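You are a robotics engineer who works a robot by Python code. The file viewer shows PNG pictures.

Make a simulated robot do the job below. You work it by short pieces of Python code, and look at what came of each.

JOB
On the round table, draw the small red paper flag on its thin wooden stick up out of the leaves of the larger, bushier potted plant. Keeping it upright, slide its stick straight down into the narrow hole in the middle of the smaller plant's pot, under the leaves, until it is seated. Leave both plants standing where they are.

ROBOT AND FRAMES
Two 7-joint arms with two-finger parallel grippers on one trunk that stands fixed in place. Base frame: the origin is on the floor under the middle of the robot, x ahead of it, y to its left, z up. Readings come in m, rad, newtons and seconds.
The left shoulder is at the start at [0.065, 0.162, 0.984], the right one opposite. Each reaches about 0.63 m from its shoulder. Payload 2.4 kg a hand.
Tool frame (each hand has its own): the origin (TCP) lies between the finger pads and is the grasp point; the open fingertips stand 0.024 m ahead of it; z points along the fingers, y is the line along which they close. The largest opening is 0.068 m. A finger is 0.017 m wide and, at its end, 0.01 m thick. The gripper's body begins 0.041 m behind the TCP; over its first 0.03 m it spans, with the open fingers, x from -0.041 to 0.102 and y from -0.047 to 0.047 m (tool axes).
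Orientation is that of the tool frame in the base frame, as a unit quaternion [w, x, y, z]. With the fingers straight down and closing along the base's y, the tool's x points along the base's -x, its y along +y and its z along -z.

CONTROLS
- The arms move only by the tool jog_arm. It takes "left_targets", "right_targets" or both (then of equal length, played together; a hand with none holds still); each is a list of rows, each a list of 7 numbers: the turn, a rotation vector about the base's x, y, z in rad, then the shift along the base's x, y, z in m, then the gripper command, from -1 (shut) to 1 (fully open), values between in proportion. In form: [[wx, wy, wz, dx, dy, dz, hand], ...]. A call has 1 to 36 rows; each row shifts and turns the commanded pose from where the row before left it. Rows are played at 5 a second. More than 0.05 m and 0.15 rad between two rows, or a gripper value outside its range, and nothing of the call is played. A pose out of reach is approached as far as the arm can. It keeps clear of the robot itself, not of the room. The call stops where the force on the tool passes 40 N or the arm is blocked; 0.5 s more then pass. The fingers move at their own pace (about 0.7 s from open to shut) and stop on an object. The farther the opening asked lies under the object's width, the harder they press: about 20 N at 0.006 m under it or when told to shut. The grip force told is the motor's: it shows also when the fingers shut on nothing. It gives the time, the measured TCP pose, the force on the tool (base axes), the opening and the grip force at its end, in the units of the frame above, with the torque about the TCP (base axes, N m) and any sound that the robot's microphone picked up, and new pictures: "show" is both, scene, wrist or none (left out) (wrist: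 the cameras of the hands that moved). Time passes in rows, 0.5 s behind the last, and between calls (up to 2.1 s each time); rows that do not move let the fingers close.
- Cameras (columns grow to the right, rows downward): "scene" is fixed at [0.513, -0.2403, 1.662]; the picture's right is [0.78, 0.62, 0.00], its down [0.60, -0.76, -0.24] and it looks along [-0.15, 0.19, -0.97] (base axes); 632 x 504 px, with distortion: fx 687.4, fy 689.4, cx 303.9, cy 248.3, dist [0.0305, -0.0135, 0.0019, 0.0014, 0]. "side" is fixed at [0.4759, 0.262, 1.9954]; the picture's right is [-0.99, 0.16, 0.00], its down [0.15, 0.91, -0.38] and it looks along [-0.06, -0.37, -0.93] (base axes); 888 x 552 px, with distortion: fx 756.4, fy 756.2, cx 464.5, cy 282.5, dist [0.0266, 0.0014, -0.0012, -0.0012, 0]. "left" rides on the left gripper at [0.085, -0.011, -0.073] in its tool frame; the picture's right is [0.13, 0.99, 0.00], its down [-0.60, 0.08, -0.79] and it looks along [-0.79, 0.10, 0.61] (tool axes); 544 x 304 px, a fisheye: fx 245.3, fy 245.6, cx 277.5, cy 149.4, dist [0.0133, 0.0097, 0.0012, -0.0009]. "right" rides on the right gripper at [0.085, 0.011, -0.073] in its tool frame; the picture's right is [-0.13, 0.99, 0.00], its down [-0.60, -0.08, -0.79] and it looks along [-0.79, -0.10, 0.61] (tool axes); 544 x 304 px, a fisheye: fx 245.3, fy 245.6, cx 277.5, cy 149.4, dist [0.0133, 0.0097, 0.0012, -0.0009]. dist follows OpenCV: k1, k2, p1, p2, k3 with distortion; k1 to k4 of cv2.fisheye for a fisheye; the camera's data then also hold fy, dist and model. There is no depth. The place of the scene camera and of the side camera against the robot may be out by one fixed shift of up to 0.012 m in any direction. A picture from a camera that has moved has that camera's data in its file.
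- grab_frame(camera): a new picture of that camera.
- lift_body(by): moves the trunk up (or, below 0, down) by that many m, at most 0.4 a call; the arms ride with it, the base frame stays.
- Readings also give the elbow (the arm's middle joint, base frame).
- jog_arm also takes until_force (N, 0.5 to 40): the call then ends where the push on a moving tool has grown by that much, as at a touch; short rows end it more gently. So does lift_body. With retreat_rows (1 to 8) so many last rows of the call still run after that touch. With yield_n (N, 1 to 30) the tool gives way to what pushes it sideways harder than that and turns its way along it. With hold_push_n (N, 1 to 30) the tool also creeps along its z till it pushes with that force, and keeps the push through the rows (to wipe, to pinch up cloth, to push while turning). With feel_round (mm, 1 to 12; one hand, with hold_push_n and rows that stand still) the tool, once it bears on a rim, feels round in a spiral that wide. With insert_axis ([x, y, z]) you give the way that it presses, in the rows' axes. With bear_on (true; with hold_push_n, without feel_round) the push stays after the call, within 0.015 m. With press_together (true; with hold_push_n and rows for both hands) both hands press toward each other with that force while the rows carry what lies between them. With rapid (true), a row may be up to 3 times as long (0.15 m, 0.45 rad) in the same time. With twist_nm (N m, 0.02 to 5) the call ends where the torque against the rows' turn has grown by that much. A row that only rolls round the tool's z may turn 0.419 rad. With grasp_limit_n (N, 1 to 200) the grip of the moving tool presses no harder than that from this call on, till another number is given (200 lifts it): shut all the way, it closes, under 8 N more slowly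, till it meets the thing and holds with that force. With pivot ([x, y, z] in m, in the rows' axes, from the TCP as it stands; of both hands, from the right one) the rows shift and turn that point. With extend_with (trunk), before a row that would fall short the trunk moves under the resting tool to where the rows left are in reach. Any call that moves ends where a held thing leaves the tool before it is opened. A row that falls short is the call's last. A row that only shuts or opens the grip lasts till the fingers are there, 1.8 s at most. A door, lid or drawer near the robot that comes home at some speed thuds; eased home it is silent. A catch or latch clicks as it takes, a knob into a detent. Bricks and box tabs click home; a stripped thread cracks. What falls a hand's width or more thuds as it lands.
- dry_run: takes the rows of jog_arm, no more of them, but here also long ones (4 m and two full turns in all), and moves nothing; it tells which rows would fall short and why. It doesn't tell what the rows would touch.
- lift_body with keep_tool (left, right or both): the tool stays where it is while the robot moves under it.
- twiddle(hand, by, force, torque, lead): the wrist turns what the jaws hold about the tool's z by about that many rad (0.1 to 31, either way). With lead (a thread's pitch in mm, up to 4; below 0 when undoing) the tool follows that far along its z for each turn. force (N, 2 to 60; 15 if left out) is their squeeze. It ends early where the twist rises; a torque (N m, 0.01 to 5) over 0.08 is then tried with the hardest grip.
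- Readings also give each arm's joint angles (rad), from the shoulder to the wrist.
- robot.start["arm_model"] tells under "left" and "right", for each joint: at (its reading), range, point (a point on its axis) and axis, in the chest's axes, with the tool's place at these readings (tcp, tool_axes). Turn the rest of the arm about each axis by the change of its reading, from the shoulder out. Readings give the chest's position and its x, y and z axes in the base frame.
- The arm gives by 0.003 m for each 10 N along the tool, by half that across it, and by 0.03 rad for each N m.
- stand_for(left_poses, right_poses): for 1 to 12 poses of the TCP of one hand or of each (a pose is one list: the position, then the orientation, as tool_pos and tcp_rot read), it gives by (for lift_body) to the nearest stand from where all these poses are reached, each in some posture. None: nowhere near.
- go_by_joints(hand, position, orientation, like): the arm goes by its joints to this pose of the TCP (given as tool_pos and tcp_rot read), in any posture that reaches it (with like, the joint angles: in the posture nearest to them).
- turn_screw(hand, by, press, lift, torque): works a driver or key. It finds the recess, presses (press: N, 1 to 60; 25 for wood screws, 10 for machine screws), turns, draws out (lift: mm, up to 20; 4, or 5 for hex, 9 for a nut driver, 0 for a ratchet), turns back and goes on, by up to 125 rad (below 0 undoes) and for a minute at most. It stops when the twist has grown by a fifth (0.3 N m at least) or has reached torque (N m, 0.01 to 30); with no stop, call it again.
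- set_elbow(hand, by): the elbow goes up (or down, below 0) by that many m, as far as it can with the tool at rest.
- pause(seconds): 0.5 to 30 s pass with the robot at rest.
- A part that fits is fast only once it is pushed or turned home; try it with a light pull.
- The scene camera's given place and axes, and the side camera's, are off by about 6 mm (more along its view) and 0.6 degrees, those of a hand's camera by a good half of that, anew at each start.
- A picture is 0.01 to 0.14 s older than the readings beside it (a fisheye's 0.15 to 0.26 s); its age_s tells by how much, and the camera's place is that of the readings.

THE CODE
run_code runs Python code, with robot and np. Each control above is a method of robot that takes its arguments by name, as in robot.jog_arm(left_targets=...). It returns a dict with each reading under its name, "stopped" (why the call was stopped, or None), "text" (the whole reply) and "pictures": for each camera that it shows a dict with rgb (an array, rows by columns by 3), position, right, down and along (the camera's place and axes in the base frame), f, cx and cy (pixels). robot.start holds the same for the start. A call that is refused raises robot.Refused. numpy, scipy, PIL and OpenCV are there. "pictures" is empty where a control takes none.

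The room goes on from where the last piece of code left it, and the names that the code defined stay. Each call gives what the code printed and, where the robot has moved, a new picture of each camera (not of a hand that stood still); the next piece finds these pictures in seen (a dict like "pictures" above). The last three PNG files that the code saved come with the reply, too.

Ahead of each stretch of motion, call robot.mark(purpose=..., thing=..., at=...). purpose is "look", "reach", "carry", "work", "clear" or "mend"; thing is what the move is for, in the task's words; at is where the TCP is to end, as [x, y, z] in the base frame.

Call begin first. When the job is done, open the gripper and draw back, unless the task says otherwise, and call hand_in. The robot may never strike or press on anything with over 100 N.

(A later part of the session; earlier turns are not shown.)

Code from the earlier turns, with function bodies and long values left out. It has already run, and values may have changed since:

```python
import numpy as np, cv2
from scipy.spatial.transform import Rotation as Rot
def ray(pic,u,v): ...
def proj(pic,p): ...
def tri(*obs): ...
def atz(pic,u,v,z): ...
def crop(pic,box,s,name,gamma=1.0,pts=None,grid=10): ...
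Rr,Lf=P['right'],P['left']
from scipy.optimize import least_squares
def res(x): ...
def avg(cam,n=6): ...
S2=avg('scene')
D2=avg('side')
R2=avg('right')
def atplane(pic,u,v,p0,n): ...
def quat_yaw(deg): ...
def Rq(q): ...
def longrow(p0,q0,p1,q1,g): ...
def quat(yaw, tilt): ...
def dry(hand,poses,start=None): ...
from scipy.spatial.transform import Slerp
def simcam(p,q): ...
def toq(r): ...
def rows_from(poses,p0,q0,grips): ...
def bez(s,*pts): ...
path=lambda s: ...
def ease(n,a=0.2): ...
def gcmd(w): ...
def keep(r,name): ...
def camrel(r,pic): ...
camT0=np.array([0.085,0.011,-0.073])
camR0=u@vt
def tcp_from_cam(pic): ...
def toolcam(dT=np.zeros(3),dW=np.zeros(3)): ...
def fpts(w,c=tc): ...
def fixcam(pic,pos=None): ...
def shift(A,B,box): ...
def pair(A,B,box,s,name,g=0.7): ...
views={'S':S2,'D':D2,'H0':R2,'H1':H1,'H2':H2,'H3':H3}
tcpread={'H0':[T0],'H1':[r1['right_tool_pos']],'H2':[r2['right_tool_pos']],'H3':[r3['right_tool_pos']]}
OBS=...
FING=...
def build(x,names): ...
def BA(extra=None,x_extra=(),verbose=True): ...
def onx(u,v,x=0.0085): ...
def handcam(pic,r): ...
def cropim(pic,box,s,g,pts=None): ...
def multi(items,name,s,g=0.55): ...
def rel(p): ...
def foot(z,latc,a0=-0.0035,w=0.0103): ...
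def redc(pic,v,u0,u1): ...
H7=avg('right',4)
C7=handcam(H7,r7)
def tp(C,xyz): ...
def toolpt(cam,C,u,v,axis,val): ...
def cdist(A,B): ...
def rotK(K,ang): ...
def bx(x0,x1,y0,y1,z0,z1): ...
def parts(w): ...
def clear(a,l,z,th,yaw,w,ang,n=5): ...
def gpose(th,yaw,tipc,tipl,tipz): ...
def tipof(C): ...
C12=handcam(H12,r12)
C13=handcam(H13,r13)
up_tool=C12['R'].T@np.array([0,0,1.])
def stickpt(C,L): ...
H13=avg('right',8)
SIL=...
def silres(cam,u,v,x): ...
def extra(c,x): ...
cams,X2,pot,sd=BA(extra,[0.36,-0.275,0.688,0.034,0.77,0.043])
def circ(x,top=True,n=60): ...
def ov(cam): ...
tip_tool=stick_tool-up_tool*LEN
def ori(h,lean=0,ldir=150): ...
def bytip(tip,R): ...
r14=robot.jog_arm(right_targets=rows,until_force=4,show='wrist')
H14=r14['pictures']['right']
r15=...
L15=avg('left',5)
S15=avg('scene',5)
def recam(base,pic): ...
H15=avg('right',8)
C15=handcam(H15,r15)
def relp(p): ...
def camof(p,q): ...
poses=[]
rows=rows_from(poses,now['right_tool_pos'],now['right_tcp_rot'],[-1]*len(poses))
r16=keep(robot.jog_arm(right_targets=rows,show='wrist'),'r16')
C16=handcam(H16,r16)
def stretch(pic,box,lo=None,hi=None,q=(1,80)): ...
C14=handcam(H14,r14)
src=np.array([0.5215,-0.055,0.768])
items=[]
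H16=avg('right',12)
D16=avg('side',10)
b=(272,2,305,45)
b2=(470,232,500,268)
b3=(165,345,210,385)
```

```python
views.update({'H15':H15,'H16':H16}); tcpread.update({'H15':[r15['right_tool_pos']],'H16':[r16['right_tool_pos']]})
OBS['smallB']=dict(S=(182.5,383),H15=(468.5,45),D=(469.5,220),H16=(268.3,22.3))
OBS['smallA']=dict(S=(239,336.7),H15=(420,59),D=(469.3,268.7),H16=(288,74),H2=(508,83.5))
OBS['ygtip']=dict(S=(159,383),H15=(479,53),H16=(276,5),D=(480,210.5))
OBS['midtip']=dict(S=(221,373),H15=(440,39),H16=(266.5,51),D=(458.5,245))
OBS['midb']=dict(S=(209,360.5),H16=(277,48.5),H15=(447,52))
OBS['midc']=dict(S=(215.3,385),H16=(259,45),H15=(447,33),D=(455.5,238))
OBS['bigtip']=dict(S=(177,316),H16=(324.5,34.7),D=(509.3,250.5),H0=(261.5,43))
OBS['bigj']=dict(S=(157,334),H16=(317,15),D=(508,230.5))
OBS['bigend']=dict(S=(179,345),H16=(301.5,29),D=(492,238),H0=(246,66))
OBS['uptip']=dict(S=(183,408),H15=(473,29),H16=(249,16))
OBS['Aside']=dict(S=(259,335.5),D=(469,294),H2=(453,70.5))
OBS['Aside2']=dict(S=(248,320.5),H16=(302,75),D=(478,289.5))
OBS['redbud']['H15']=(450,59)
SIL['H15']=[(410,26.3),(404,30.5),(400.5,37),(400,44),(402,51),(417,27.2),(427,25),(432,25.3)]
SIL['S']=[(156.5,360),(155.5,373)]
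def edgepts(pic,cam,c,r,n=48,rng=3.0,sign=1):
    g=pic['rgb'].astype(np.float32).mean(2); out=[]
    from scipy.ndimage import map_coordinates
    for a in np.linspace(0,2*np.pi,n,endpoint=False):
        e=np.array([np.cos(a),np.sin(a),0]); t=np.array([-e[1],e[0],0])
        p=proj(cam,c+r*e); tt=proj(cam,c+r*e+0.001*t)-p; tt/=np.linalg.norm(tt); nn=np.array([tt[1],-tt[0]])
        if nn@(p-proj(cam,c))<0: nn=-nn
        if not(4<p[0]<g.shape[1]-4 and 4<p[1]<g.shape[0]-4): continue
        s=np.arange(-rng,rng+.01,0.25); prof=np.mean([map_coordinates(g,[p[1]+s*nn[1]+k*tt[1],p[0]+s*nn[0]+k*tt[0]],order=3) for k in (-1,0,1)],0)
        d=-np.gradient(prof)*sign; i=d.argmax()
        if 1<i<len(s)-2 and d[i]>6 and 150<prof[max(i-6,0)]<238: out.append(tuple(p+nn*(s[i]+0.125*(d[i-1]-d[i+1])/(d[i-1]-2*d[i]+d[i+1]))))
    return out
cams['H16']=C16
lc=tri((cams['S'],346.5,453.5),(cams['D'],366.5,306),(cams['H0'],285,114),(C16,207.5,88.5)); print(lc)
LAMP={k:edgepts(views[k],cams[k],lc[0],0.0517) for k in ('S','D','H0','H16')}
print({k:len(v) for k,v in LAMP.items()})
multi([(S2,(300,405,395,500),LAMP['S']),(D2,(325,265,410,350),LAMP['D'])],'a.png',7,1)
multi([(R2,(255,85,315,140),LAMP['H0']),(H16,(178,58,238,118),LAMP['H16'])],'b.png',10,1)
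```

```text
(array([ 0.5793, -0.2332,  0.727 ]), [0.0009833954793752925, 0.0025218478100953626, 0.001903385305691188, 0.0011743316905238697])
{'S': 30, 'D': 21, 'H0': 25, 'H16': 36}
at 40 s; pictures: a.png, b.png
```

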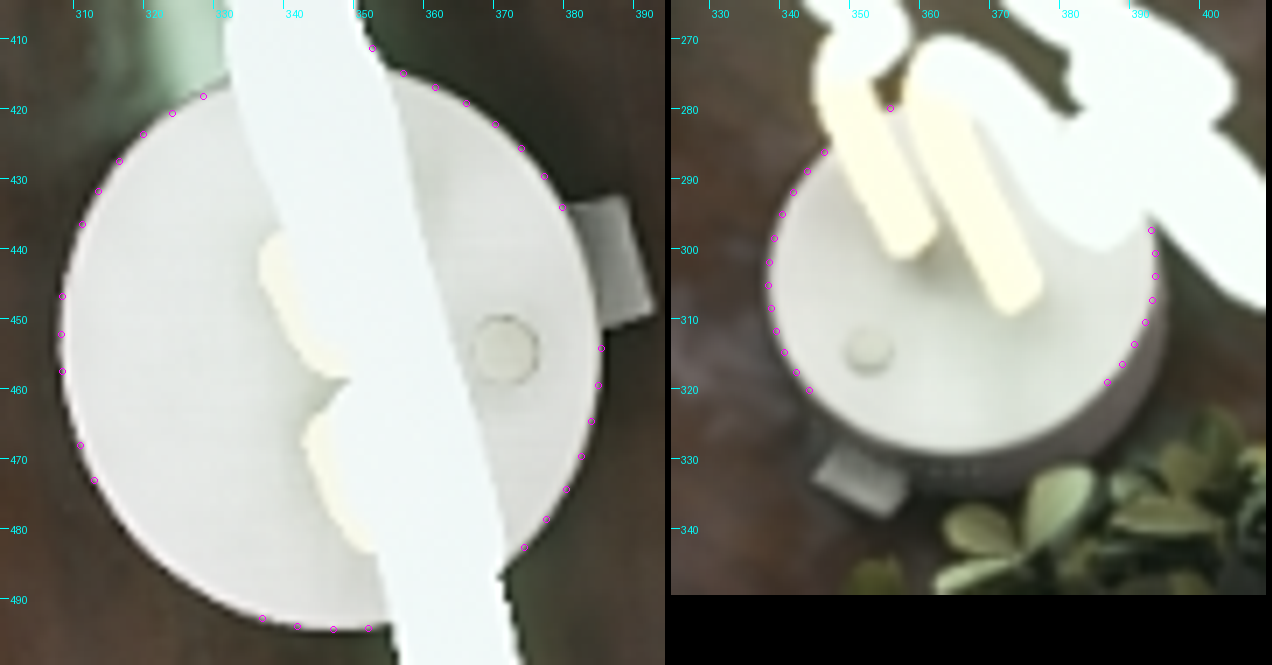

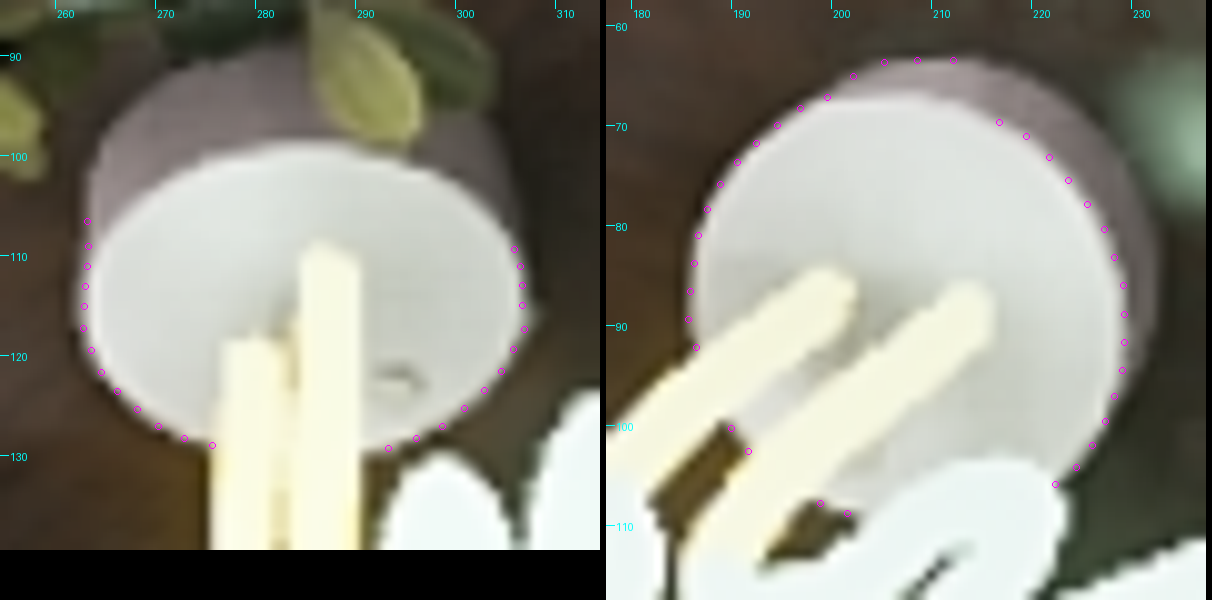

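```python
import time
LAMP['H16']=[p for p in LAMP['H16'] if p[1]>66.5]+[(206,66.6),(211,67.4)]
LAMP['S']=[p for p in LAMP['S'] if p[1]>413]
LAMP['H0']=[p for p in LAMP['H0'] if p[1]>110]+[(284,98.6),(275,100),(268,103.7),(293,99.8),(301,104)]
LAMP['D']+= [(364,329.5),(355,328),(375,327.5)]
views['L0']=Lf; views['L15']=L15
BIG={'L0':[(68,97.5),(74,91.5),(80,86.3),(86,85),(93,87),(99.5,92.5),(103.3,100),(102.5,106),(98.5,115)],'L15':[(106,56.5),(112,57.7),(118,62),(123,69)],'H0':[(350.5,77.5),(355,72),(361,69),(367,68.3),(373,71),(378,77)]}
OBS['T1']=dict(S=(418.5,241.5),H1=(257,154.5),L0=(39,191.5),D=(428,385.5))
OBS['y2tip']=dict(S=(434,234.5),D=(424,409),L0=(60,186),H0=(432.5,146.5))
OBS['gtip']['L0']=(48.5,170); OBS['gtip']['H2']=(274,144.5)
OBS['y2base']=dict(S=(421.5,254),H1=(255.5,132),H2=(256,162),D=(421,392),L0=(49.5,181),H0=(417.5,148))
OBS['ktip']['L0']=(13.5,166)
OBS['ftip']['H0']=(415,128.5); OBS['j2']['H0']=(395.5,137)
TIPOBS=[('H15','S',(421.3,288)),('H15','D',(401.5,359.5)),('H15','L15',(54,156.5))]
_cr={}
def camray(k,u,v):
    key=(k[0] if k[0] in 'HL' else k,u,v)
    if key not in _cr:
        c=dict(views[k] if k in views else Rr); c['position']=np.zeros(3); c['right'],c['down'],c['along']=np.eye(3); _cr[key]=ray(c,u,v)[1]
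    return _cr[key]
def axesM(c): return np.stack([c['right'],c['down'],c['along']],1)
def BA2(sp=0.001,sr=0.003,verbose=True):
    names=[k for k in views if k[0]=='H']; nc=24+6*len(names); keys=list(OBS)
    base={k:tcp_from_cam(views[k]) for k in names}; base={k:((p+np.mean(tcpread[k],0))/2,R) for k,(p,R) in base.items()}
    def mk(x):
        C={}; Rs=Rot.from_rotvec(x[:nc].reshape(-1,6)[:,3:]).as_matrix(); Ts=x[:nc].reshape(-1,6)[:,:3]
        for i,k in enumerate(('S','D')): C[k]=(views[k]['position']+Ts[i],Rs[i]@axesM(views[k]))
        tT,tR=camT0+Ts[2],Rs[2]@camR0; C['Htool']=(tT,tR)
        for k in ('L0','L15'): C[k]=(views[k]['position']+Ts[3],Rs[3]@axesM(views[k]))
        TC={}
        for j,k in enumerate(names):
            p,R=base[k]; p=p+Ts[4+j]; R=Rs[4+j]@R; TC[k]=(p,R); C[k]=(p+R@tT,R@tR)
        return C,TC
    F={k:views[k]['f'] for k in views}; F['Htool']=245.3
    def rres(C,k,uv,P):
        o,M=C[k]; d=camray(k,*uv); q=(P-o)@M; q=q/np.linalg.norm(q); e1=np.cross(d,[0,1,0]); e1/=np.linalg.norm(e1); e2=np.cross(d,e1); return np.array([q@e1,q@e2])*F[k]
    # vectorised point observations
    ob=[(i,k,uv) for i,key in enumerate(keys) for k,uv in OBS[key].items()]
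    I=np.array([o[0] for o in ob]); Dd=np.array([camray(k,*uv) for _,k,uv in ob]); E1=np.cross(Dd,[0,1,0]); E1/=np.linalg.norm(E1,axis=1)[:,None]; E2=np.cross(Dd,E1); Ff=np.array([F[k] for _,k,_ in ob])
    def sil(C,S_,x,zz):
        out=[]
        for k,L in S_.items():
            o,M=C[k]; d=np.array([camray(k,*uv) for uv in L])@M.T
            z=x[2]+(x[4]-x[2])*zz; r=x[3]+(x[5]-x[3])*zz; t=(z[None]-o[2])/d[:,2:3]
            px=o[0]+t*d[:,:1]-x[0]; py=o[1]+t*d[:,1:2]-x[1]; rho=np.hypot(px,py); i=np.argmin(rho-r,1); j=np.arange(len(L))
            nd=(px[j,i]*d[:,0]+py[j,i]*d[:,1])/rho[j,i]; out.append((rho-r)[j,i]*np.abs(d[:,2])/np.sqrt(d[:,2]**2+nd**2)/t[j,i]*F[k])
        return np.concatenate(out)
    C0_,_=mk(np.zeros(nc))
    def tri0(key):
        A=np.zeros((3,3));b=np.zeros(3)
        for k,uv in OBS[key].items():
            o,M=C0_[k]; d=M@camray(k,*uv); Pm=np.eye(3)-np.outer(d,d); A+=Pm;b+=Pm@o
        return np.linalg.solve(A,b)
    X0=np.array([tri0(k) for k in keys])
    sig=np.r_[[0.007]*3,[0.008]*3,[0.007]*3,[0.008]*3,[0.002]*3,[0.005]*3,[0.003]*3,[0.006]*3,np.tile([sp]*3+[sr]*3,len(names))]
    e0=np.r_[0.363,-0.278,0.695,0.032,0.78,0.0425, 0.579,-0.233,0.727,0.0517, 0.52,-0.06,0.036,0.047, tip_tool]; ne=len(e0)
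    z21=np.linspace(0,1,41)
    def parts_(x):
        C,TC=mk(x); e=x[nc:nc+ne]; Xs=x[nc+ne:].reshape(-1,3); r={}
        r['prior']=x[:nc]/sig
        O=np.array([C[k][0] for _,k,_ in ob]); Ms=np.array([C[k][1] for _,k,_ in ob]); q=np.einsum('ni,nij->nj',Xs[I]-O,Ms); q/=np.linalg.norm(q,axis=1)[:,None]
        r['pts']=(np.stack([(q*E1).sum(1),(q*E2).sum(1)],1)*Ff[:,None]).ravel()/0.7
        r['fing']=np.concatenate([rres(C,'Htool',uv,np.array([xx,s_*w/2,0.024])) for w,s_,xx,uv in FING])/1.0
        r['pot']=sil(C,SIL,e[:6],z21)/0.5
        r['lamp']=sil(C,LAMP,np.r_[e[6:10],e[8],e[9]],np.array([0.]))/0.7
        r['big']=sil(C,BIG,np.r_[e[10:12],e[2],e[12],0.785,e[13]],z21)/0.7
        r['tip']=np.concatenate([rres(C,'Htool',(280.7,51.5),e[14:17])/0.3]+[rres(C,k,uv,TC[h][0]+TC[h][1]@e[14:17])/0.7 for h,k,uv in TIPOBS])
        r['misc']=np.array([(e[2]-0.69)/0.008,(e[13]-e[12]-0.011)/0.003])
        return r
    t0=time.time()
    s=least_squares(lambda x:np.concatenate(list(parts_(x).values())),np.r_[np.zeros(nc),e0,X0.ravel()],loss='soft_l1',f_scale=1.5,x_scale=0.001,max_nfev=25)
    C,TC=mk(s.x); cov=np.linalg.pinv(s.jac.T@s.jac); e=s.x[nc:nc+ne]; sd=np.sqrt(np.diag(cov))[nc:nc+ne]; r=parts_(s.x)
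    out={}
    for k,(o,M) in C.items():
        c=dict(views[k] if k in views else Rr); c['position']=o; c['right'],c['down'],c['along']=M.T
        if k in TC: c['tcp'],c['R']=TC[k]
        out[k if k!='Htool' else 'tool']=c
    if verbose:
        print('t',round(time.time()-t0,1),{k:round(float(np.sqrt(np.mean(v**2))),2) for k,v in r.items()})
        for k,row in zip(['S','D','mountR','mountL']+names,s.x[:nc].reshape(-1,6)): print(k,(row*1000).round(1))
        print('pot',e[:6],sd[:6]); print('lamp',e[6:10],'big',e[10:14],sd[10:14]); print('tip',e[14:17],sd[14:17])
        rp=np.linalg.norm(r['pts'].reshape(-1,2),axis=1)*0.7; print([(keys[ob[i][0]],ob[i][1],round(float(rp[i]),1)) for i in np.where(rp>1.3)[0]])
    return out,dict(zip(keys,s.x[nc+ne:].reshape(-1,3))),e,dict(s=s,cov=cov,nc=nc,names=names,mk=mk)
cams,X3,E,info=BA2(); pot=E[:6]
print('stick top',X3['top'],'big pot centre - stick',E[10:12]-X3['top'][:2])
```

```text
t 11.1 {'prior': 1.04, 'pts': 0.77, 'fing': 0.4, 'pot': 0.86, 'lamp': 0.26, 'big': 0.57, 'tip': 0.57, 'misc': 0.7}
S [ -2.    7.9 -15.6  -4.5   0.    3.8]
D [ 7.4  0.4 -1.8 -2.   2.5  4.5]
mountR [ 0.6  1.1 -0.4 -2.9 -1.7 -3.3]
mountL [-1.9  1.8  0.5  2.3  3.1 -0.8]
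H0 [-0.7  0.3 -0.2 -0.8  0.9  0.2]
H1 [ 0.5  0.4 -0.5  0.9 -0.7  0.6]
H2 [ -0.9  -0.2   1.1  -0.8   5.  -23.4]
H3 [-0.  0.  0.  0. -0. -0.]
H5 [ 0.8 -0.5  0.1 -0.2 -0.3  2. ]
H7 [-0.6  0.7 -0.2  0.9 -0.4 -1.6]
H13 [ 1.  -0.5 -0.3 -0.4 -1.   2. ]
H15 [-0.3 -0.2 -0.  -0.7 -0.9  0.7]
H16 [ 0.2 -0.3  0.3  0.7  0.   1.1]
pot [ 0.3625 -0.2796  0.6965  0.0321  0.7763  0.0425] [0.0009 0.0011 0.002  0.0005 0.0021 0.0003]
lamp [ 0.5797 -0.2352  0.7299  0.0491] big [ 0.5233 -0.0587  0.0316  0.0443] [0.0015 0.0013 0.001  0.0023]
tip [-0.0451  0.0001  0.1558] [0.0011 0.0005 0.0019]
[('j2', 'D', 1.7), ('itip', 'D', 1.6), ('ktip', 'D', 1.8), ('ltip', 'H1', 1.4), ('Aside', 'S', 2.3), ('Aside', 'D', 2.1), ('Aside2', 'S', 1.4), ('T1', 'H1', 1.5), ('T1', 'L0', 4.1), ('T1', 'D', 1.5)]
stick top [ 0.5208 -0.0551  0.878 ] big pot centre - stick [ 0.0025 -0.0036]
at 40 s; pictures: none, as the robot has not moved
```

```python
from scipy.ndimage import map_coordinates
def linecentre(pic,pts,chan=lambda a:a[...,0]+a[...,1]-a[...,2]*0.5,w=3.0):
    g=chan(pic['rgb'].astype(float)); out=[]
    d=np.array(pts[-1],float)-pts[0]; d/=np.linalg.norm(d); n=np.array([d[1],-d[0]]); s=np.arange(-w,w+.01,0.25)
    for p in pts:
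        pr=np.mean([map_coordinates(g,[p[1]+s*n[1]+k*d[1],p[0]+s*n[0]+k*d[0]],order=3) for k in (-1,0,1)],0)
        b=np.linspace(pr[0],pr[-1],len(pr)); ww=np.clip(pr-b-0.3*(pr-b).max(),0,None); out.append(tuple(np.array(p)+n*(ww*s).sum()/ww.sum()))
    return out
LN={'L15':linecentre(L15,[(52,160),(47,167.5),(42,176),(37,185),(32,194.5),(29.5,199.5),(21.5,218)]),
    'S':linecentre(S15,[(422,284),(423.3,279),(424.3,275),(428,260),(429.3,256)]),
    'tool':linecentre(H16,[(280.5,55),(280.4,62),(280,70),(279.9,78),(279.7,86)],w=4)}
print({k:np.round(v,1).tolist() for k,v in LN.items()})
Ch=cams['H15']
def lres(x):
    a=np.array([x[0],x[1],0.156]); b=np.array([x[2],x[3],0.02]); r=[]
    for k,L in LN.items():
        A,B=(a,b) if k=='tool' else (Ch['tcp']+Ch['R']@a,Ch['tcp']+Ch['R']@b)
        for uv in L:
            o,d=ray(cams[k],*uv); n=np.cross(A-o,B-o); r.append(d@n/np.linalg.norm(n)*cams[k]['f'])
    return np.array(r)
for use in (('L15','tool'),('S','tool'),('L15','S','tool')):
    keepLN=LN; LN={k:keepLN[k] for k in use}
    s=least_squares(lres,[-0.046,0,-0.016,0],x_scale=0.001); LN=keepLN
    u=np.array([s.x[2]-s.x[0],s.x[3]-s.x[1],-0.136]); u/=np.linalg.norm(u); print(use,s.x,u,np.degrees(np.arctan2(u[0],-u[2])),np.round(s.fun,1))
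print(up_tool,np.degrees(np.arctan2(up_tool[0],-up_tool[2])))
print('top in tool',C12['R'].T@(X3['top']-C12['tcp']))
for k in ('smallB','ygtip','midtip','midb','midc','bigtip','bigj','bigend','uptip','smallA','redbud'): print(k,relp(X3[k]))
```

```text
{'L15': [[51.8, 159.9], [47.2, 167.6], [42.3, 176.2], [37.4, 185.2], [32.3, 194.6], [29.8, 199.6], [20.9, 217.7]], 'S': [[421.9, 284.0], [423.4, 279.0], [424.4, 275.0], [428.5, 260.1], [429.5, 256.0]], 'tool': [[280.5, 55.0], [280.3, 62.0], [280.2, 70.0], [279.8, 78.0], [279.5, 86.0]]}
('L15', 'tool') [-0.0413  0.0006 -0.0132  0.0005] [ 0.2029 -0.0002 -0.9792] 11.704401392920689 [ 0.  -0.  -0.  -0.   0.  -0.   0.   0.  -0.  -0.1  0.   0. ]
('S', 'tool') [-0.0462 -0.0001 -0.018  -0.0002] [ 0.2026 -0.0003 -0.9793] 11.686135639852623 [-0.1  0.1 -0.   0.  -0.1  0.  -0.  -0.1  0.   0. ]
('L15', 'S', 'tool') [-0.0462 -0.0002 -0.018  -0.0005] [ 0.203  -0.0025 -0.9792] 11.715162682570728 [-0.5 -0.5 -0.5 -0.5 -0.4 -0.4 -0.4 -0.1 -0.  -0.1 -0.2 -0.3 -0.  -0.1
 -0.3 -0.2 -0.3]
[ 0.2262 -0.0038 -0.9741] 13.074855884934262
top in tool [-0.0132 -0.0004  0.0088]
smallB xyz [ 0.3856 -0.2884  0.8927] r 0.025 hdg -21
ygtip xyz [ 0.3659 -0.3033  0.8929] r 0.024 hdg -82
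midtip xyz [ 0.4088 -0.2552  0.8743] r 0.052 hdg 28
midb xyz [ 0.392  -0.2524  0.8868] r 0.040 hdg 43
midc xyz [ 0.4126 -0.2682  0.8775] r 0.051 hdg 13
bigtip xyz [ 0.3279 -0.2378  0.867 ] r 0.054 hdg 130
bigj xyz [ 0.3259 -0.2672  0.8785] r 0.039 hdg 161
bigend xyz [ 0.3524 -0.2602  0.8733] r 0.022 hdg 118
uptip xyz [ 0.4026 -0.3077  0.8901] r 0.049 hdg -35
smallA xyz [ 0.3984 -0.212   0.8723] r 0.076 hdg 62
redbud xyz [ 0.328  -0.3032  0.7875] r 0.042 hdg -146
at 40 s; pictures: none, as the robot has not moved
```

```python
up_tool=np.array([0.203,-0.001,-0.9792]); up_tool/=np.linalg.norm(up_tool); tip_tool=np.array([-0.0455,0.0,0.1556])
def oriU(h):
    # heading h of the camera side, stick exactly vertical
    R=Rq(quat(180+h,-11.72)); u=R.apply(up_tool); return Rot.from_rotvec(np.cross(u,[0,0,1]))*R
C=cams['H16']
Lpts=[(277,6,0.893),(277,10,0.89),(274,16,0.885),(272.5,20,0.893),(277,22.5,0.888),(279.5,25,0.885),(280,30,0.88),(279,36,0.87),(279.5,41,0.882),(279.5,47,0.886),(283,45,0.85)]
Rpts=[(294,13,0.855),(299,7,0.86),(309,8,0.88),(301,29,0.873),(300.5,33,0.88),(303,42,0.88),(307,50,0.88),(297,20,0.85),(294,49,0.86),(291,66,0.872)]
for h in (-105,-112,-119,-126):
    e1=np.array([np.cos(np.radians(h)),np.sin(np.radians(h))]); e2=np.array([-e1[1],e1[0]])
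    f=lambda L:' '.join('(%.0f,%.0f)'%tuple(1000*np.array([e1,e2])@(atz(C,*p)[:2]-pot[:2])) for p in L)
    print(h,'+x side',f(Lpts)); print('    -x side',f(Rpts))
print(proj(C,[*pot[:2],0.768]),proj(C,[*pot[:2],0.88]))
R=oriU(-115); p,_=bytip([*pot[:2],0.73],R); print(p, p+R.apply([0,0,0.024]))
```

```text
-105 +x side (20,9) (15,10) (9,16) (4,18) (-1,14) (-5,12) (-11,13) (-20,17) (-25,17) (-33,19) (-36,16)
    -x side (6,-10) (13,-19) (9,-30) (-17,-14) (-21,-12) (-34,-13) (-45,-15) (-4,-12) (-43,1) (-64,11)
-112 +x side (19,11) (14,12) (7,17) (2,19) (-2,14) (-6,11) (-13,11) (-22,14) (-27,14) (-35,15) (-37,11)
    -x side (8,-9) (15,-17) (13,-29) (-15,-16) (-20,-15) (-32,-17) (-43,-21) (-3,-13) (-43,-4) (-65,3)
-119 +x side (17,13) (12,13) (5,17) (-0,19) (-4,13) (-7,10) (-14,10) (-23,11) (-29,10) (-36,10) (-38,6)
    -x side (9,-8) (17,-15) (16,-27) (-13,-18) (-18,-17) (-30,-20) (-40,-26) (-1,-13) (-42,-9) (-65,-5)
-126 +x side (16,15) (11,15) (2,18) (-3,18) (-5,13) (-8,9) (-15,8) (-24,9) (-30,7) (-37,6) (-39,2)
    -x side (10,-7) (19,-13) (19,-25) (-11,-19) (-15,-19) (-27,-24) (-37,-31) (0,-13) (-41,-14) (-64,-13)
[288.0698  17.5855] [287.7143  19.3881]
[ 0.3569 -0.2913  0.8916] [ 0.3549 -0.2957  0.8681]
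at 40 s; pictures: none, as the robot has not moved
```

```python
HD=-122; RU=oriU(HD)
pc,Rc=cams['H16']['tcp'],Rot.from_matrix(cams['H16']['R'])
tipS=pc+Rc.apply(tip_tool); sl4=Slerp([0,1],Rot.concatenate([Rc,RU]))
cx,cy=pot[:2]
ss=ease(11,0.25); poses=[]
for s in ss:
    a=min(1,s/0.5); a=a*a*(3-2*a)
    xy=tipS[:2]*(1-a)+np.array([cx,cy])*a; z=tipS[2]+(0.85-tipS[2])*(s**1.6)
    poses.append(bytip([*xy,z],sl4(min(1,s/0.6)))); print(np.r_[xy,z])
rows=rows_from(poses,pc,toq(Rc),[-1]*len(poses))
t=robot.dry_run(right_targets=rows)['text']; print(t)
if 'every' in t:
    robot.mark(purpose='carry',thing='red paper flag',at=[float(x) for x in poses[-1][0]])
    r17=keep(robot.jog_arm(right_targets=rows,show='wrist'),'r17')
```

```text
[ 0.3839 -0.2545  0.9494]
[ 0.3818 -0.2569  0.9473]
[ 0.3757 -0.2641  0.9414]
[ 0.3684 -0.2726  0.933 ]
[ 0.3633 -0.2786  0.9227]
[ 0.3625 -0.2796  0.9106]
[ 0.3625 -0.2796  0.8969]
[ 0.3625 -0.2796  0.8818]
[ 0.3625 -0.2796  0.8655]
[ 0.3625 -0.2796  0.8546]
[ 0.3625 -0.2796  0.85  ]
every row is in reach
time_s: 43.4
left_tool_pos: [0.3181, 0.293, 1.0461]
left_tcp_rot: [-0.001, 0.0, 1.0, -0.001]
left_force: [0.4, -0.2, 0.4]
left_moment: [0.0, -0.01, 0.03]
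left_grip_width: 0.0679
left_grip_force: 0.2
left_joint angles: [-0.099, 2.126, 0.36, 1.834, 2.119, -1.525, 0.414]
left_elbow: [0.0992, 0.3601, 1.2124]
right_tool_pos: [0.3569, -0.2889, 1.0125]
right_tcp_rot: [-0.09, -0.484, 0.869, -0.054]
right_force: [0.2, 0.5, -0.3]
right_moment: [0.03, -0.02, 0.02]
right_grip_width: 0.0
right_grip_force: 19.6
right_joint angles: [2.405, 1.005, -2.183, 1.672, 1.829, -1.738, -0.476]
right_elbow: [0.1666, -0.3559, 1.1699]
right joints allow a turn about the tool's z of: [3.491, -2.443]
trunk travel left (down, up): [-0.3, 0.55]
chest position: [0.0323, 0.0012, 1.0879]
chest axes: [[0.993, 0.0, -0.1185], [0.0, 1.0, -0.0001], [0.1185, 0.0001, 0.993]]
at 43 s; pictures: scene, right, side
```

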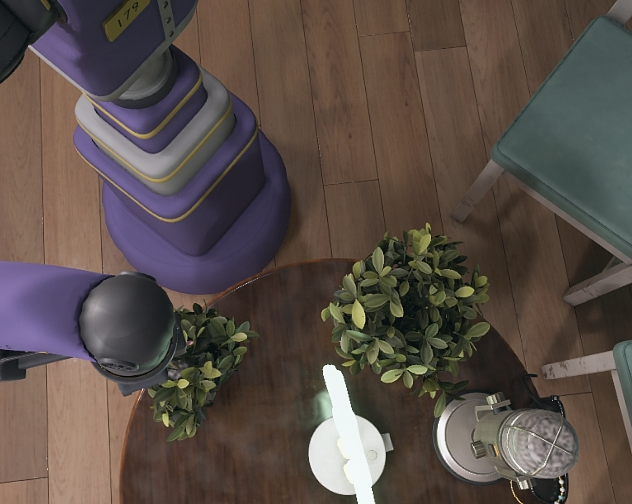

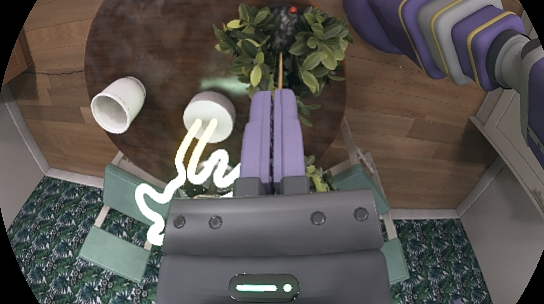

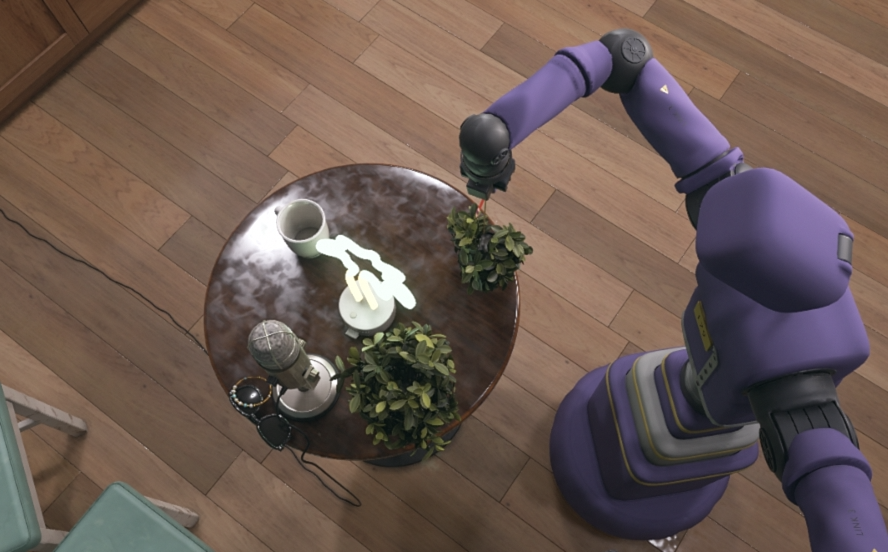

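```python
H17=avg('right',10); D17=avg('side',8); S17=avg('scene',8)
C17=handcam(H17,r17); print(C17['tcp']+C17['R']@tip_tool, C17['R']@up_tool)
kk=['smallB','ygtip','midtip','midb','midc','bigtip','bigj','bigend','uptip','smallA','redbud']
multi([(H17,(205,0,360,110),[proj(C17,X3[k]) for k in kk]+[proj(C17,p) for p in circ(pot,n=24)]+[proj(C17,[*pot[:2],0.768])])],'a.png',9,0.55)
multi([(H17,(260,0,310,65))],'b.png',18,0.5)
multi([(D17,(455,190,510,265),[proj(cams['D'],C17['tcp']+C17['R']@tip_tool)])],'c.png',15,0.55)
print({k:proj(C17,X3[k]).round(1).tolist() for k in kk})
```

```text
[ 0.3646 -0.2792  0.8511] [-0.0029  0.0077  0.9999]
{'smallB': [255.6, 72.2], 'ygtip': [261.3, 47.3], 'midtip': [261.8, 100.5], 'midb': [275.3, 99.5], 'midc': [250.7, 95.5], 'bigtip': [334.0, 67.2], 'bigj': [320.9, 47.2], 'bigend': [302.1, 66.2], 'uptip': [228.7, 67.3], 'smallA': [294.0, 121.0], 'redbud': [292.8, 5.3]}
at 43 s; pictures: a.png, b.png, c.png
```

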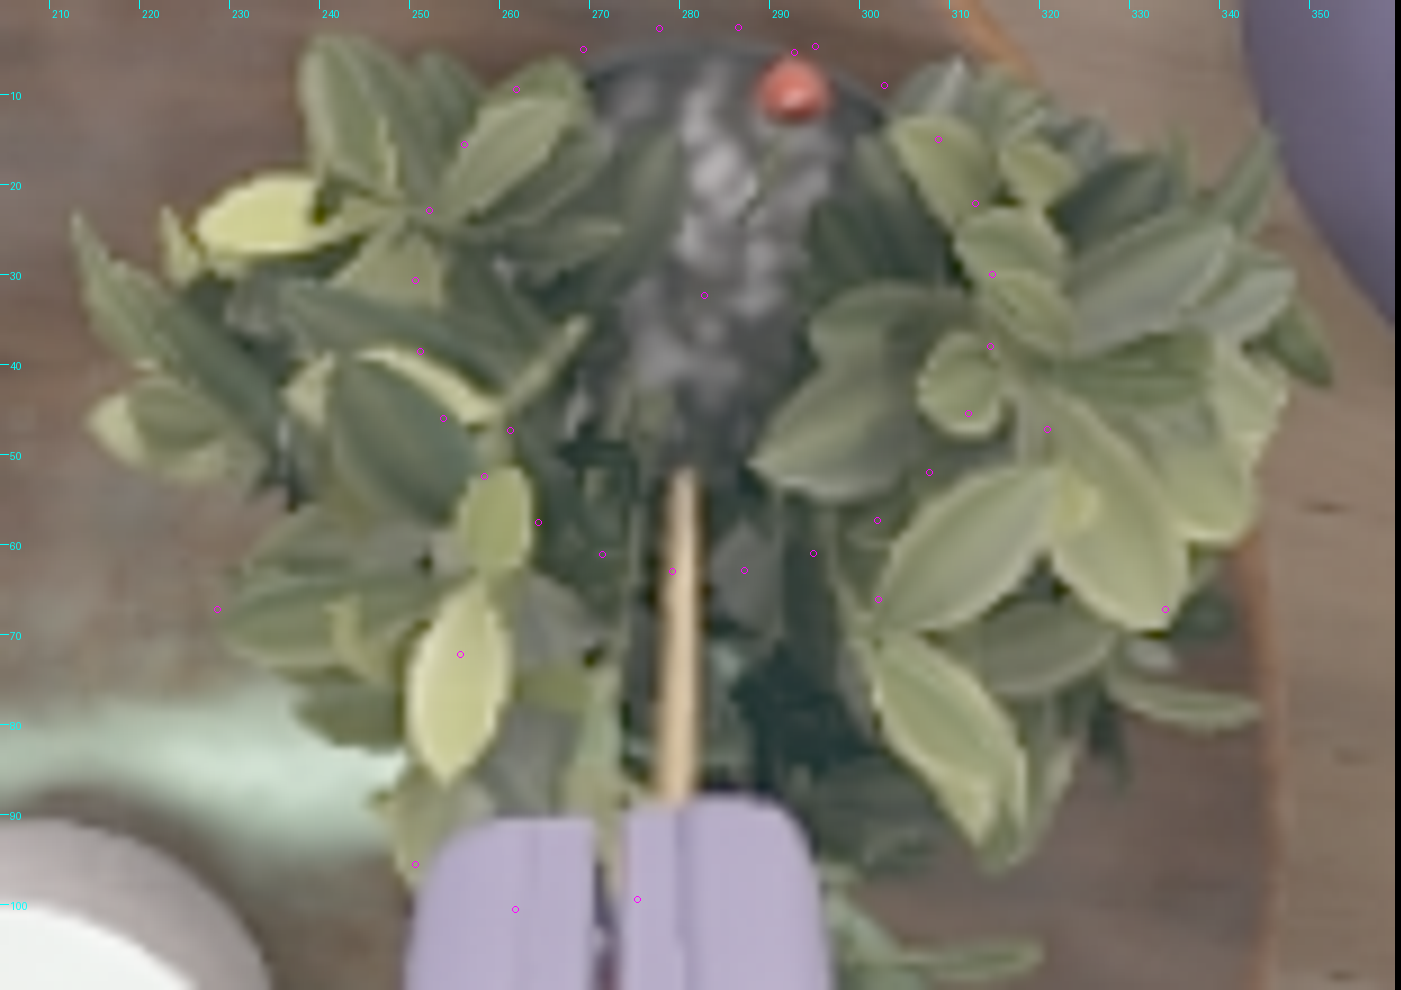

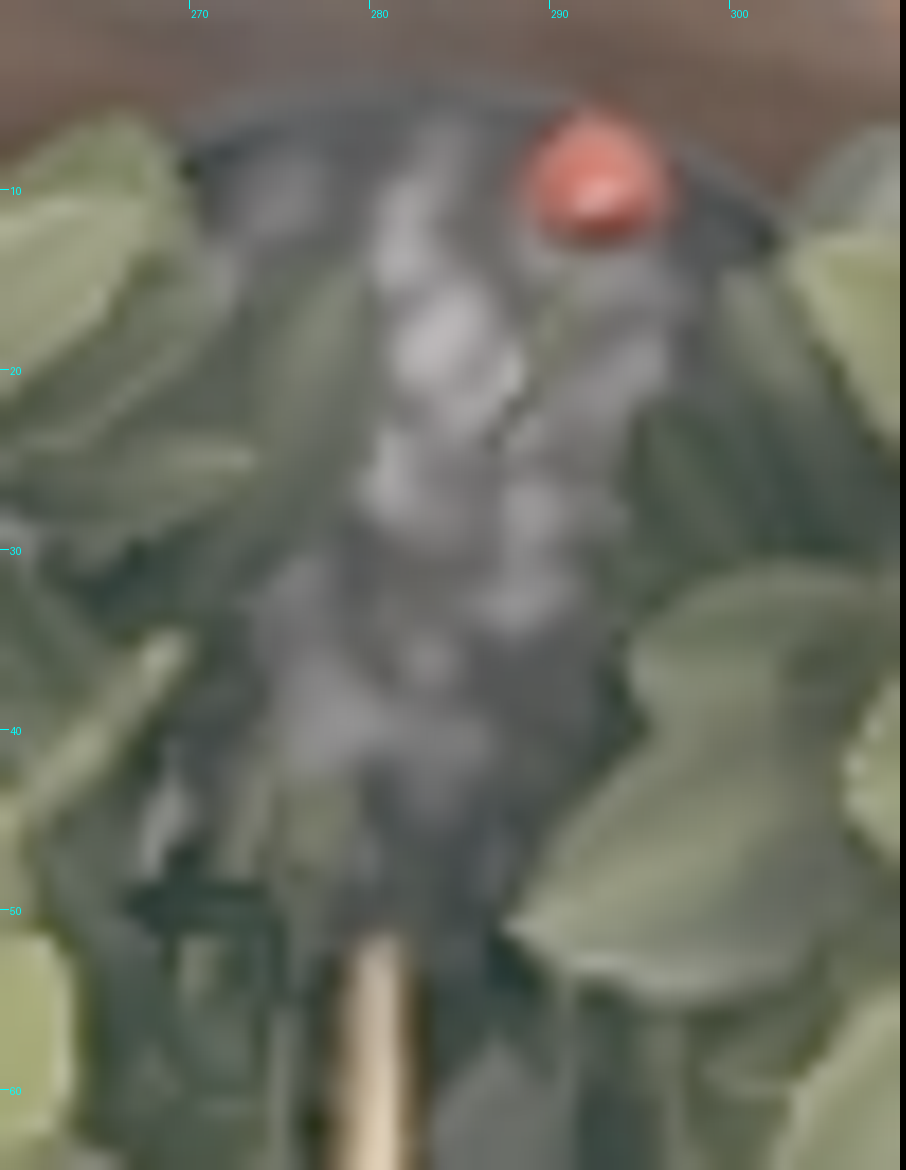

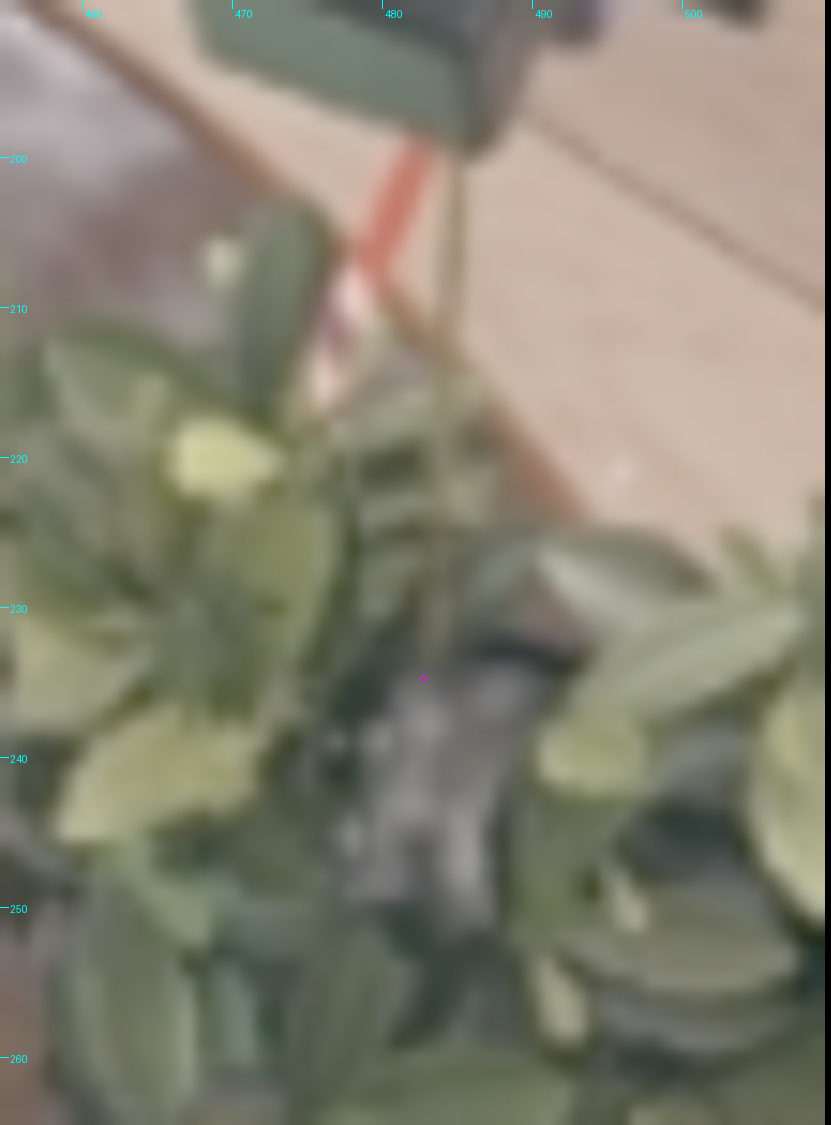

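```python
def refine_edge(pic,pts,centre,chan,w=2.5):
    g=chan(pic['rgb'].astype(float)); out=[]
    for p,n in zip(pts,centre):
        n=np.array(n,float); n/=np.linalg.norm(n); d=np.array([-n[1],n[0]]); s=np.arange(-w,w+.01,0.125)
        pr=np.mean([map_coordinates(g,[p[1]+s*n[1]+k*d[1],p[0]+s*n[0]+k*d[0]],order=3,mode='nearest') for k in (-1,-0.5,0,0.5,1)],0)
        gr=np.clip(np.gradient(pr),0,None); ww=np.clip(gr-0.5*gr.max(),0,None)
        out.append(tuple(np.round(np.array(p)+n*(ww*s).sum()/ww.sum(),2)))
    return out
def silnormals(cam,L):
    return [(silres(cam,u+0.5,v,pot)-silres(cam,u-0.5,v,pot),silres(cam,u,v+0.5,pot)-silres(cam,u,v-0.5,pot)) for u,v in L]
g=H17['rgb']; print(np.round(g[0:12,282]).astype(int).tolist()); print(np.round(g[2:14,272]).astype(int).tolist()); print(np.round(g[5:16,300]).astype(int).tolist())
red=lambda a:a[...,0]
L17=[(271,6.5),(273,5.8),(275.5,5),(278,4.4),(281,4),(284,4),(287,4.3),(298.5,8),(300.5,9.5),(302,11)]
SIL['H17']=refine_edge(H17,L17,silnormals(C17,L17),lambda a:a[...,0]-0.5*a[...,2],2.5); print(np.array(SIL['H17']).tolist())
for k in ('H2','H5','H7','H13','H15'):
    new=refine_edge(views[k],SIL[k],silnormals(cams[k],SIL[k]),red,2.0); print(k,np.round(np.linalg.norm(np.array(new)-SIL[k],axis=1),1)); SIL[k]=new
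views['H17']=H17; tcpread['H17']=[r17['right_tool_pos']]
for k,uv in dict(smallB=(255.3,75),bigtip=(333,69.5),bigend=(301.7,69.7),uptip=(229,69.5),redbud=(292.5,9.7),ygtip=(261,51.5)).items(): OBS[k]['H17']=uv
OBS['greytip']=dict(H17=(287.7,51),H16=(294,13),S=(165,360.5),D=(490.5,226))
OBS['st1']=dict(H17=(284,18.5),H16=(291.5,4.5),S=(171,373))
OBS['st2']=dict(H17=(281,26),H16=(288,9.5),S=(177,376.5))
OBS['st3']=dict(H17=(288.5,33),H16=(292.7,16.3),S=(184.5,365))
OBS['st5']=dict(H17=(289,27.5),H16=(293.5,12.5),S=(179.5,365.5))
OBS['yleaf']=dict(H17=(233.5,23.3),S=(165,419),H0=(202.5,77),H15=(464.5,25.5))
OBS['thin']=dict(H17=(344.5,78.5),H16=(330,52.5),S=(203,298))
OBS['fartip']=dict(H17=(212.5,23),S=(166.5,440.5),H15=(468.3,14))
lp=edgepts(H17,C17,np.r_[E[6:9]],E[9],rng=4.0); 
multi([(H17,(178,85,242,150),lp),(H17,(262,0,310,20),SIL['H17'])],'a.png',12,0.8)
TIPOBS.append(('H17','D',(483.1,234)))
```

```text
[[50, 40, 35], [47, 38, 33], [46, 36, 32], [45, 37, 34], [42, 39, 37], [39, 39, 38], [38, 39, 38], [41, 41, 41], [45, 44, 44], [57, 55, 55], [88, 85, 85], [103, 100, 100]]
[[43, 35, 32], [43, 35, 31], [44, 36, 32], [48, 42, 39], [45, 43, 41], [35, 36, 36], [18, 20, 21], [24, 27, 27], [28, 29, 29], [32, 32, 32], [36, 36, 35], [51, 51, 49]]
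[[46, 32, 25], [48, 34, 27], [47, 34, 27], [42, 32, 27], [45, 39, 36], [36, 35, 34], [24, 25, 24], [24, 27, 26], [30, 31, 31], [30, 31, 29], [50, 52, 46]]
[[271.28, 7.21], [273.19, 6.38], [275.62, 5.51], [278.11, 5.16], [281.02, 4.3], [283.99, 4.13], [286.89, 5.07], [298.64, 7.76], [300.11, 10.08], [301.75, 11.31]]
H2 [0.5 0.6 0.1 0.2 0.7 0.  0.2 0.9 0.3 0.5 0.1 0.1 0.2 0.2]
H5 [0.9 1.2 0.3 0.1 0.2 0.3 0.6 1.2 0.2 0.1 0.3 0.7 0.3 0.4]
H7 [1.8 0.3 0.1 0.3 0.  0.6 0.6 0.4 0.4 0.9 0.1 0.1]
H13 [0.7 0.2 0.4 0.3 0.5 0.5]
H15 [0.  0.1 0.1 0.  0.2 0.3 0.2 0.4]
at 43 s; pictures: a.png
```

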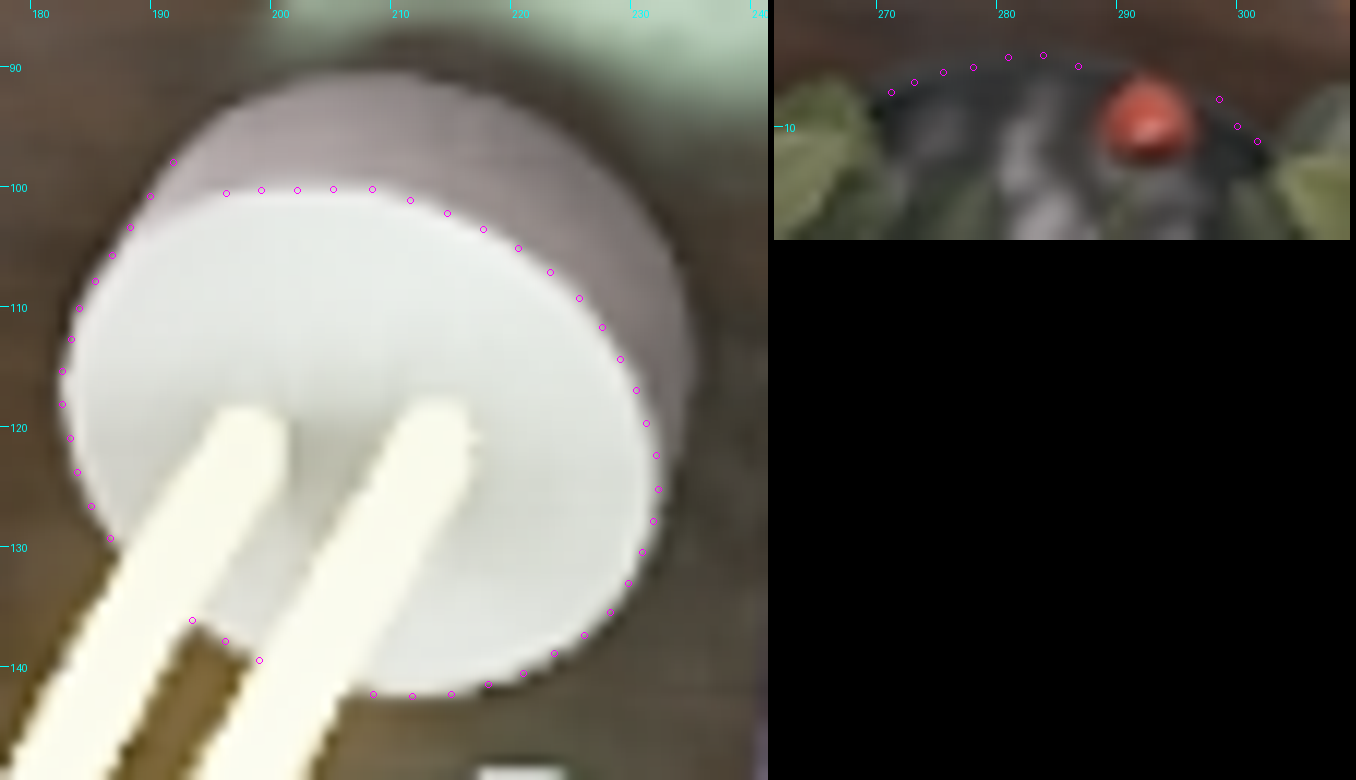

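```python
L17=[(272,5.7),(274,5.2),(276,4.6),(278,4.2),(280,3.9),(282,3.7),(284,3.7),(286,3.8),(299.5,8.3),(301,9.5)]
SIL['H17']=refine_edge(H17,L17,silnormals(C17,L17),lambda a:a[...,0]-a[...,2],2.5); print(np.array(SIL['H17']).tolist())
LAMP['H17']=[p for p in lp if not(p[0]<193 and p[1]<104)]
OBS['Aside'].pop('H2',None); OBS['T1'].pop('L0',None)
cams,X3,E,info=BA2(sp=0.0012,sr=0.004); pot=E[:6]; tipE=E[14:17]
def tipreport(k):
    C=cams[k]; t=C['tcp']+C['R']@E[14:17]; e1=np.array([np.cos(np.radians(HD)),np.sin(np.radians(HD))]); e2=np.array([-e1[1],e1[0]])
    def g(x):
        _,TC=info['mk'](x); e=x[info['nc']:]; t=TC[k][0]+TC[k][1]@e[14:17]; d=t[:2]-e[:2]; return np.array([d@e1,d@e2,t[2]-e[4]])
    x=info['s'].x; J=np.array([(g(x+1e-6*np.eye(len(x))[i])-g(x))/1e-6 for i in range(info['nc']+17)]).T
    n=info['nc']+17; print(k,'tip',t,'rel (along,lat,over rim) mm',g(x)*1000,'sd',np.sqrt(np.diag(J@info['cov'][:n,:n]@J.T))*1000,'up',C['R']@up_tool); return t
tipreport('H17')
for k in ('st1','st2','st3','st5','greytip','ygtip','redbud'): print(k,relp(X3[k]))
for k,L in SIL.items(): print(k,np.round([silres(cams[k],u,v,pot) for u,v in L],1))
```

```text
[[272.02, 5.77], [273.98, 5.11], [276.02, 4.7], [277.99, 4.14], [280.0, 3.91], [282.0, 3.83], [283.99, 3.94], [285.97, 4.12], [299.5, 8.3], [300.91, 9.62]]
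t 13.6 {'prior': 0.84, 'pts': 0.64, 'fing': 0.4, 'pot': 0.83, 'lamp': 0.29, 'big': 0.62, 'tip': 0.52, 'misc': 0.73}
S [ -2.6   7.1 -16.8  -3.   -0.8   3. ]
D [ 7.7 -0.3 -3.  -1.9  2.5  4.3]
mountR [ 0.5  1.1 -0.4 -3.  -1.1 -3. ]
mountL [-1.1  0.9 -0.5  2.6  2.2 -0.6]
H0 [-0.3  0.6 -0.  -1.5 -0.8  1.5]
H1 [ 0.7  0.5 -0.1  1.6 -1.2  0.9]
H2 [ -0.7  -0.1   1.4  -1.2   3.5 -24.6]
H3 [ 0. -0.  0.  0.  0.  0.]
H5 [ 0.8 -0.3  0.2 -0.1 -1.7  1.8]
H7 [-0.7  0.7 -0.3  1.2  0.3 -2.3]
H13 [ 0.8 -0.5 -0.5 -1.1 -0.4  1.8]
H15 [-0.3 -0.2  0.  -1.3 -0.7  0.3]
H16 [ 0.5 -0.   0.8  1.8 -0.5  1.9]
H17 [-0.8 -0.9 -1.  -2.4  2.   0.6]
pot [ 0.3627 -0.2796  0.6964  0.0317  0.7758  0.0424] [0.0009 0.0011 0.0019 0.0005 0.0019 0.0003]
lamp [ 0.5798 -0.2347  0.7314  0.0489] big [ 0.5238 -0.0585  0.0314  0.0443] [0.0016 0.0013 0.001  0.0023]
tip [-0.0451  0.      0.156 ] [0.0009 0.0005 0.0016]
[('j2', 'D', 1.6), ('itip', 'D', 1.6), ('ktip', 'D', 1.9), ('Aside', 'D', 2.9), ('Aside2', 'S', 1.5), ('T1', 'D', 1.3), ('st2', 'S', 1.4)]
H17 tip [ 0.3632 -0.2809  0.8497] rel (along,lat,over rim) mm [ 0.7953  1.0818 73.84  ] sd [0.67   0.5999 1.8504] up [-0.0009  0.0101  0.9999]
st1 xyz [ 0.347  -0.2963  0.774 ] r 0.023 hdg -133
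st2 xyz [ 0.3561 -0.2926  0.7814] r 0.015 hdg -117
st3 xyz [ 0.3545 -0.2778  0.7778] r 0.008 hdg 168
st5 xyz [ 0.3497 -0.2827  0.7747] r 0.013 hdg -167
greytip xyz [ 0.352  -0.2828  0.874 ] r 0.011 hdg -164
ygtip xyz [ 0.3666 -0.3024  0.895 ] r 0.023 hdg -80
redbud xyz [ 0.3291 -0.302   0.7902] r 0.040 hdg -146
H2 [ 0.6  0.1 -0.2  0.  -0.2  0.1 -0.1  0.   0.  -0.8 -0.4  0.5  0.1  0.1]
H5 [ 0.4  0.  -0.1 -0.   0.1  0.2 -0.3 -0.8 -0.4 -0.7 -0.8  0.6 -0.1  0.3]
H7 [ 1.7 -0.  -0.1 -0.4  0.1  0.4  0.1 -0.2 -0.6  0.7 -0.1  0.2]
H13 [ 0.3  0.2  0.1 -0.3 -0.  -0. ]
S [ 0.5 -0.6]
D [-0.4 -0.3]
H0 [ 0.5 -0.2 -0.3 -0.2]
H15 [ 0.7 -0.2 -0.2 -0.1  0.6 -1.1  0.4  0. ]
H17 [-0.1 -0.  -0.1  0.2  0.2  0.2  0.1  0.1  0.3 -0.1]
at 43 s; pictures: none, as the robot has not moved
```

```python
tip_tool=E[14:17].copy()
def move_tip(C,target,Rt,n,grip=-1,early=0.5):
    pc,Rc=C['tcp'],Rot.from_matrix(C['R']); t0=pc+Rc.apply(tip_tool); sl=Slerp([0,1],Rot.concatenate([Rc,Rt])); poses=[]
    for s in ease(n,0.25):
        a=min(1,s/early); poses.append(bytip([*(t0[:2]*(1-a)+np.array(target[:2])*a),t0[2]+(target[2]-t0[2])*s],sl(a)))
    return rows_from(poses,pc,toq(Rc),[grip]*n),poses[-1][0]
HD=-118; RU=oriU(HD)
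rows,pe=move_tip(cams['H17'],[pot[0],pot[1],0.789],RU,8)
robot.mark(purpose='carry',thing='red paper flag',at=[float(x) for x in pe])
r18=keep(robot.jog_arm(right_targets=rows,show='none'),'r18')
```

```text
time_s: 45.3
left_tool_pos: [0.3179, 0.2929, 1.0474]
left_tcp_rot: [-0.001, 0.0, 1.0, -0.001]
left_force: [-0.5, -0.2, -0.3]
left_moment: [0.05, 0.02, 0.0]
left_grip_width: 0.0679
left_grip_force: 0.0
left_joint angles: [-0.099, 2.124, 0.36, 1.834, 2.119, -1.525, 0.414]
left_elbow: [0.0992, 0.3601, 1.2124]
right_tool_pos: [0.3565, -0.2875, 0.9512]
right_tcp_rot: [-0.086, -0.509, 0.855, -0.052]
right_force: [-0.2, -0.3, 0.3]
right_moment: [0.03, 0.0, -0.02]
right_grip_width: 0.0
right_grip_force: 20.1
right_joint angles: [2.258, 1.052, -2.21, 1.745, 1.723, -1.58, -0.482]
right_elbow: [0.1721, -0.3602, 1.1464]
right joints allow a turn about the tool's z of: [3.491, -2.443]
trunk travel left (down, up): [-0.3, 0.55]
chest position: [0.0322, -0.0006, 1.0873]
chest axes: [[0.993, 0.0, -0.1185], [0.0, 1.0, 0.0], [0.1185, 0.0, 0.993]]
at 45 s; pictures: scene, right, side
```

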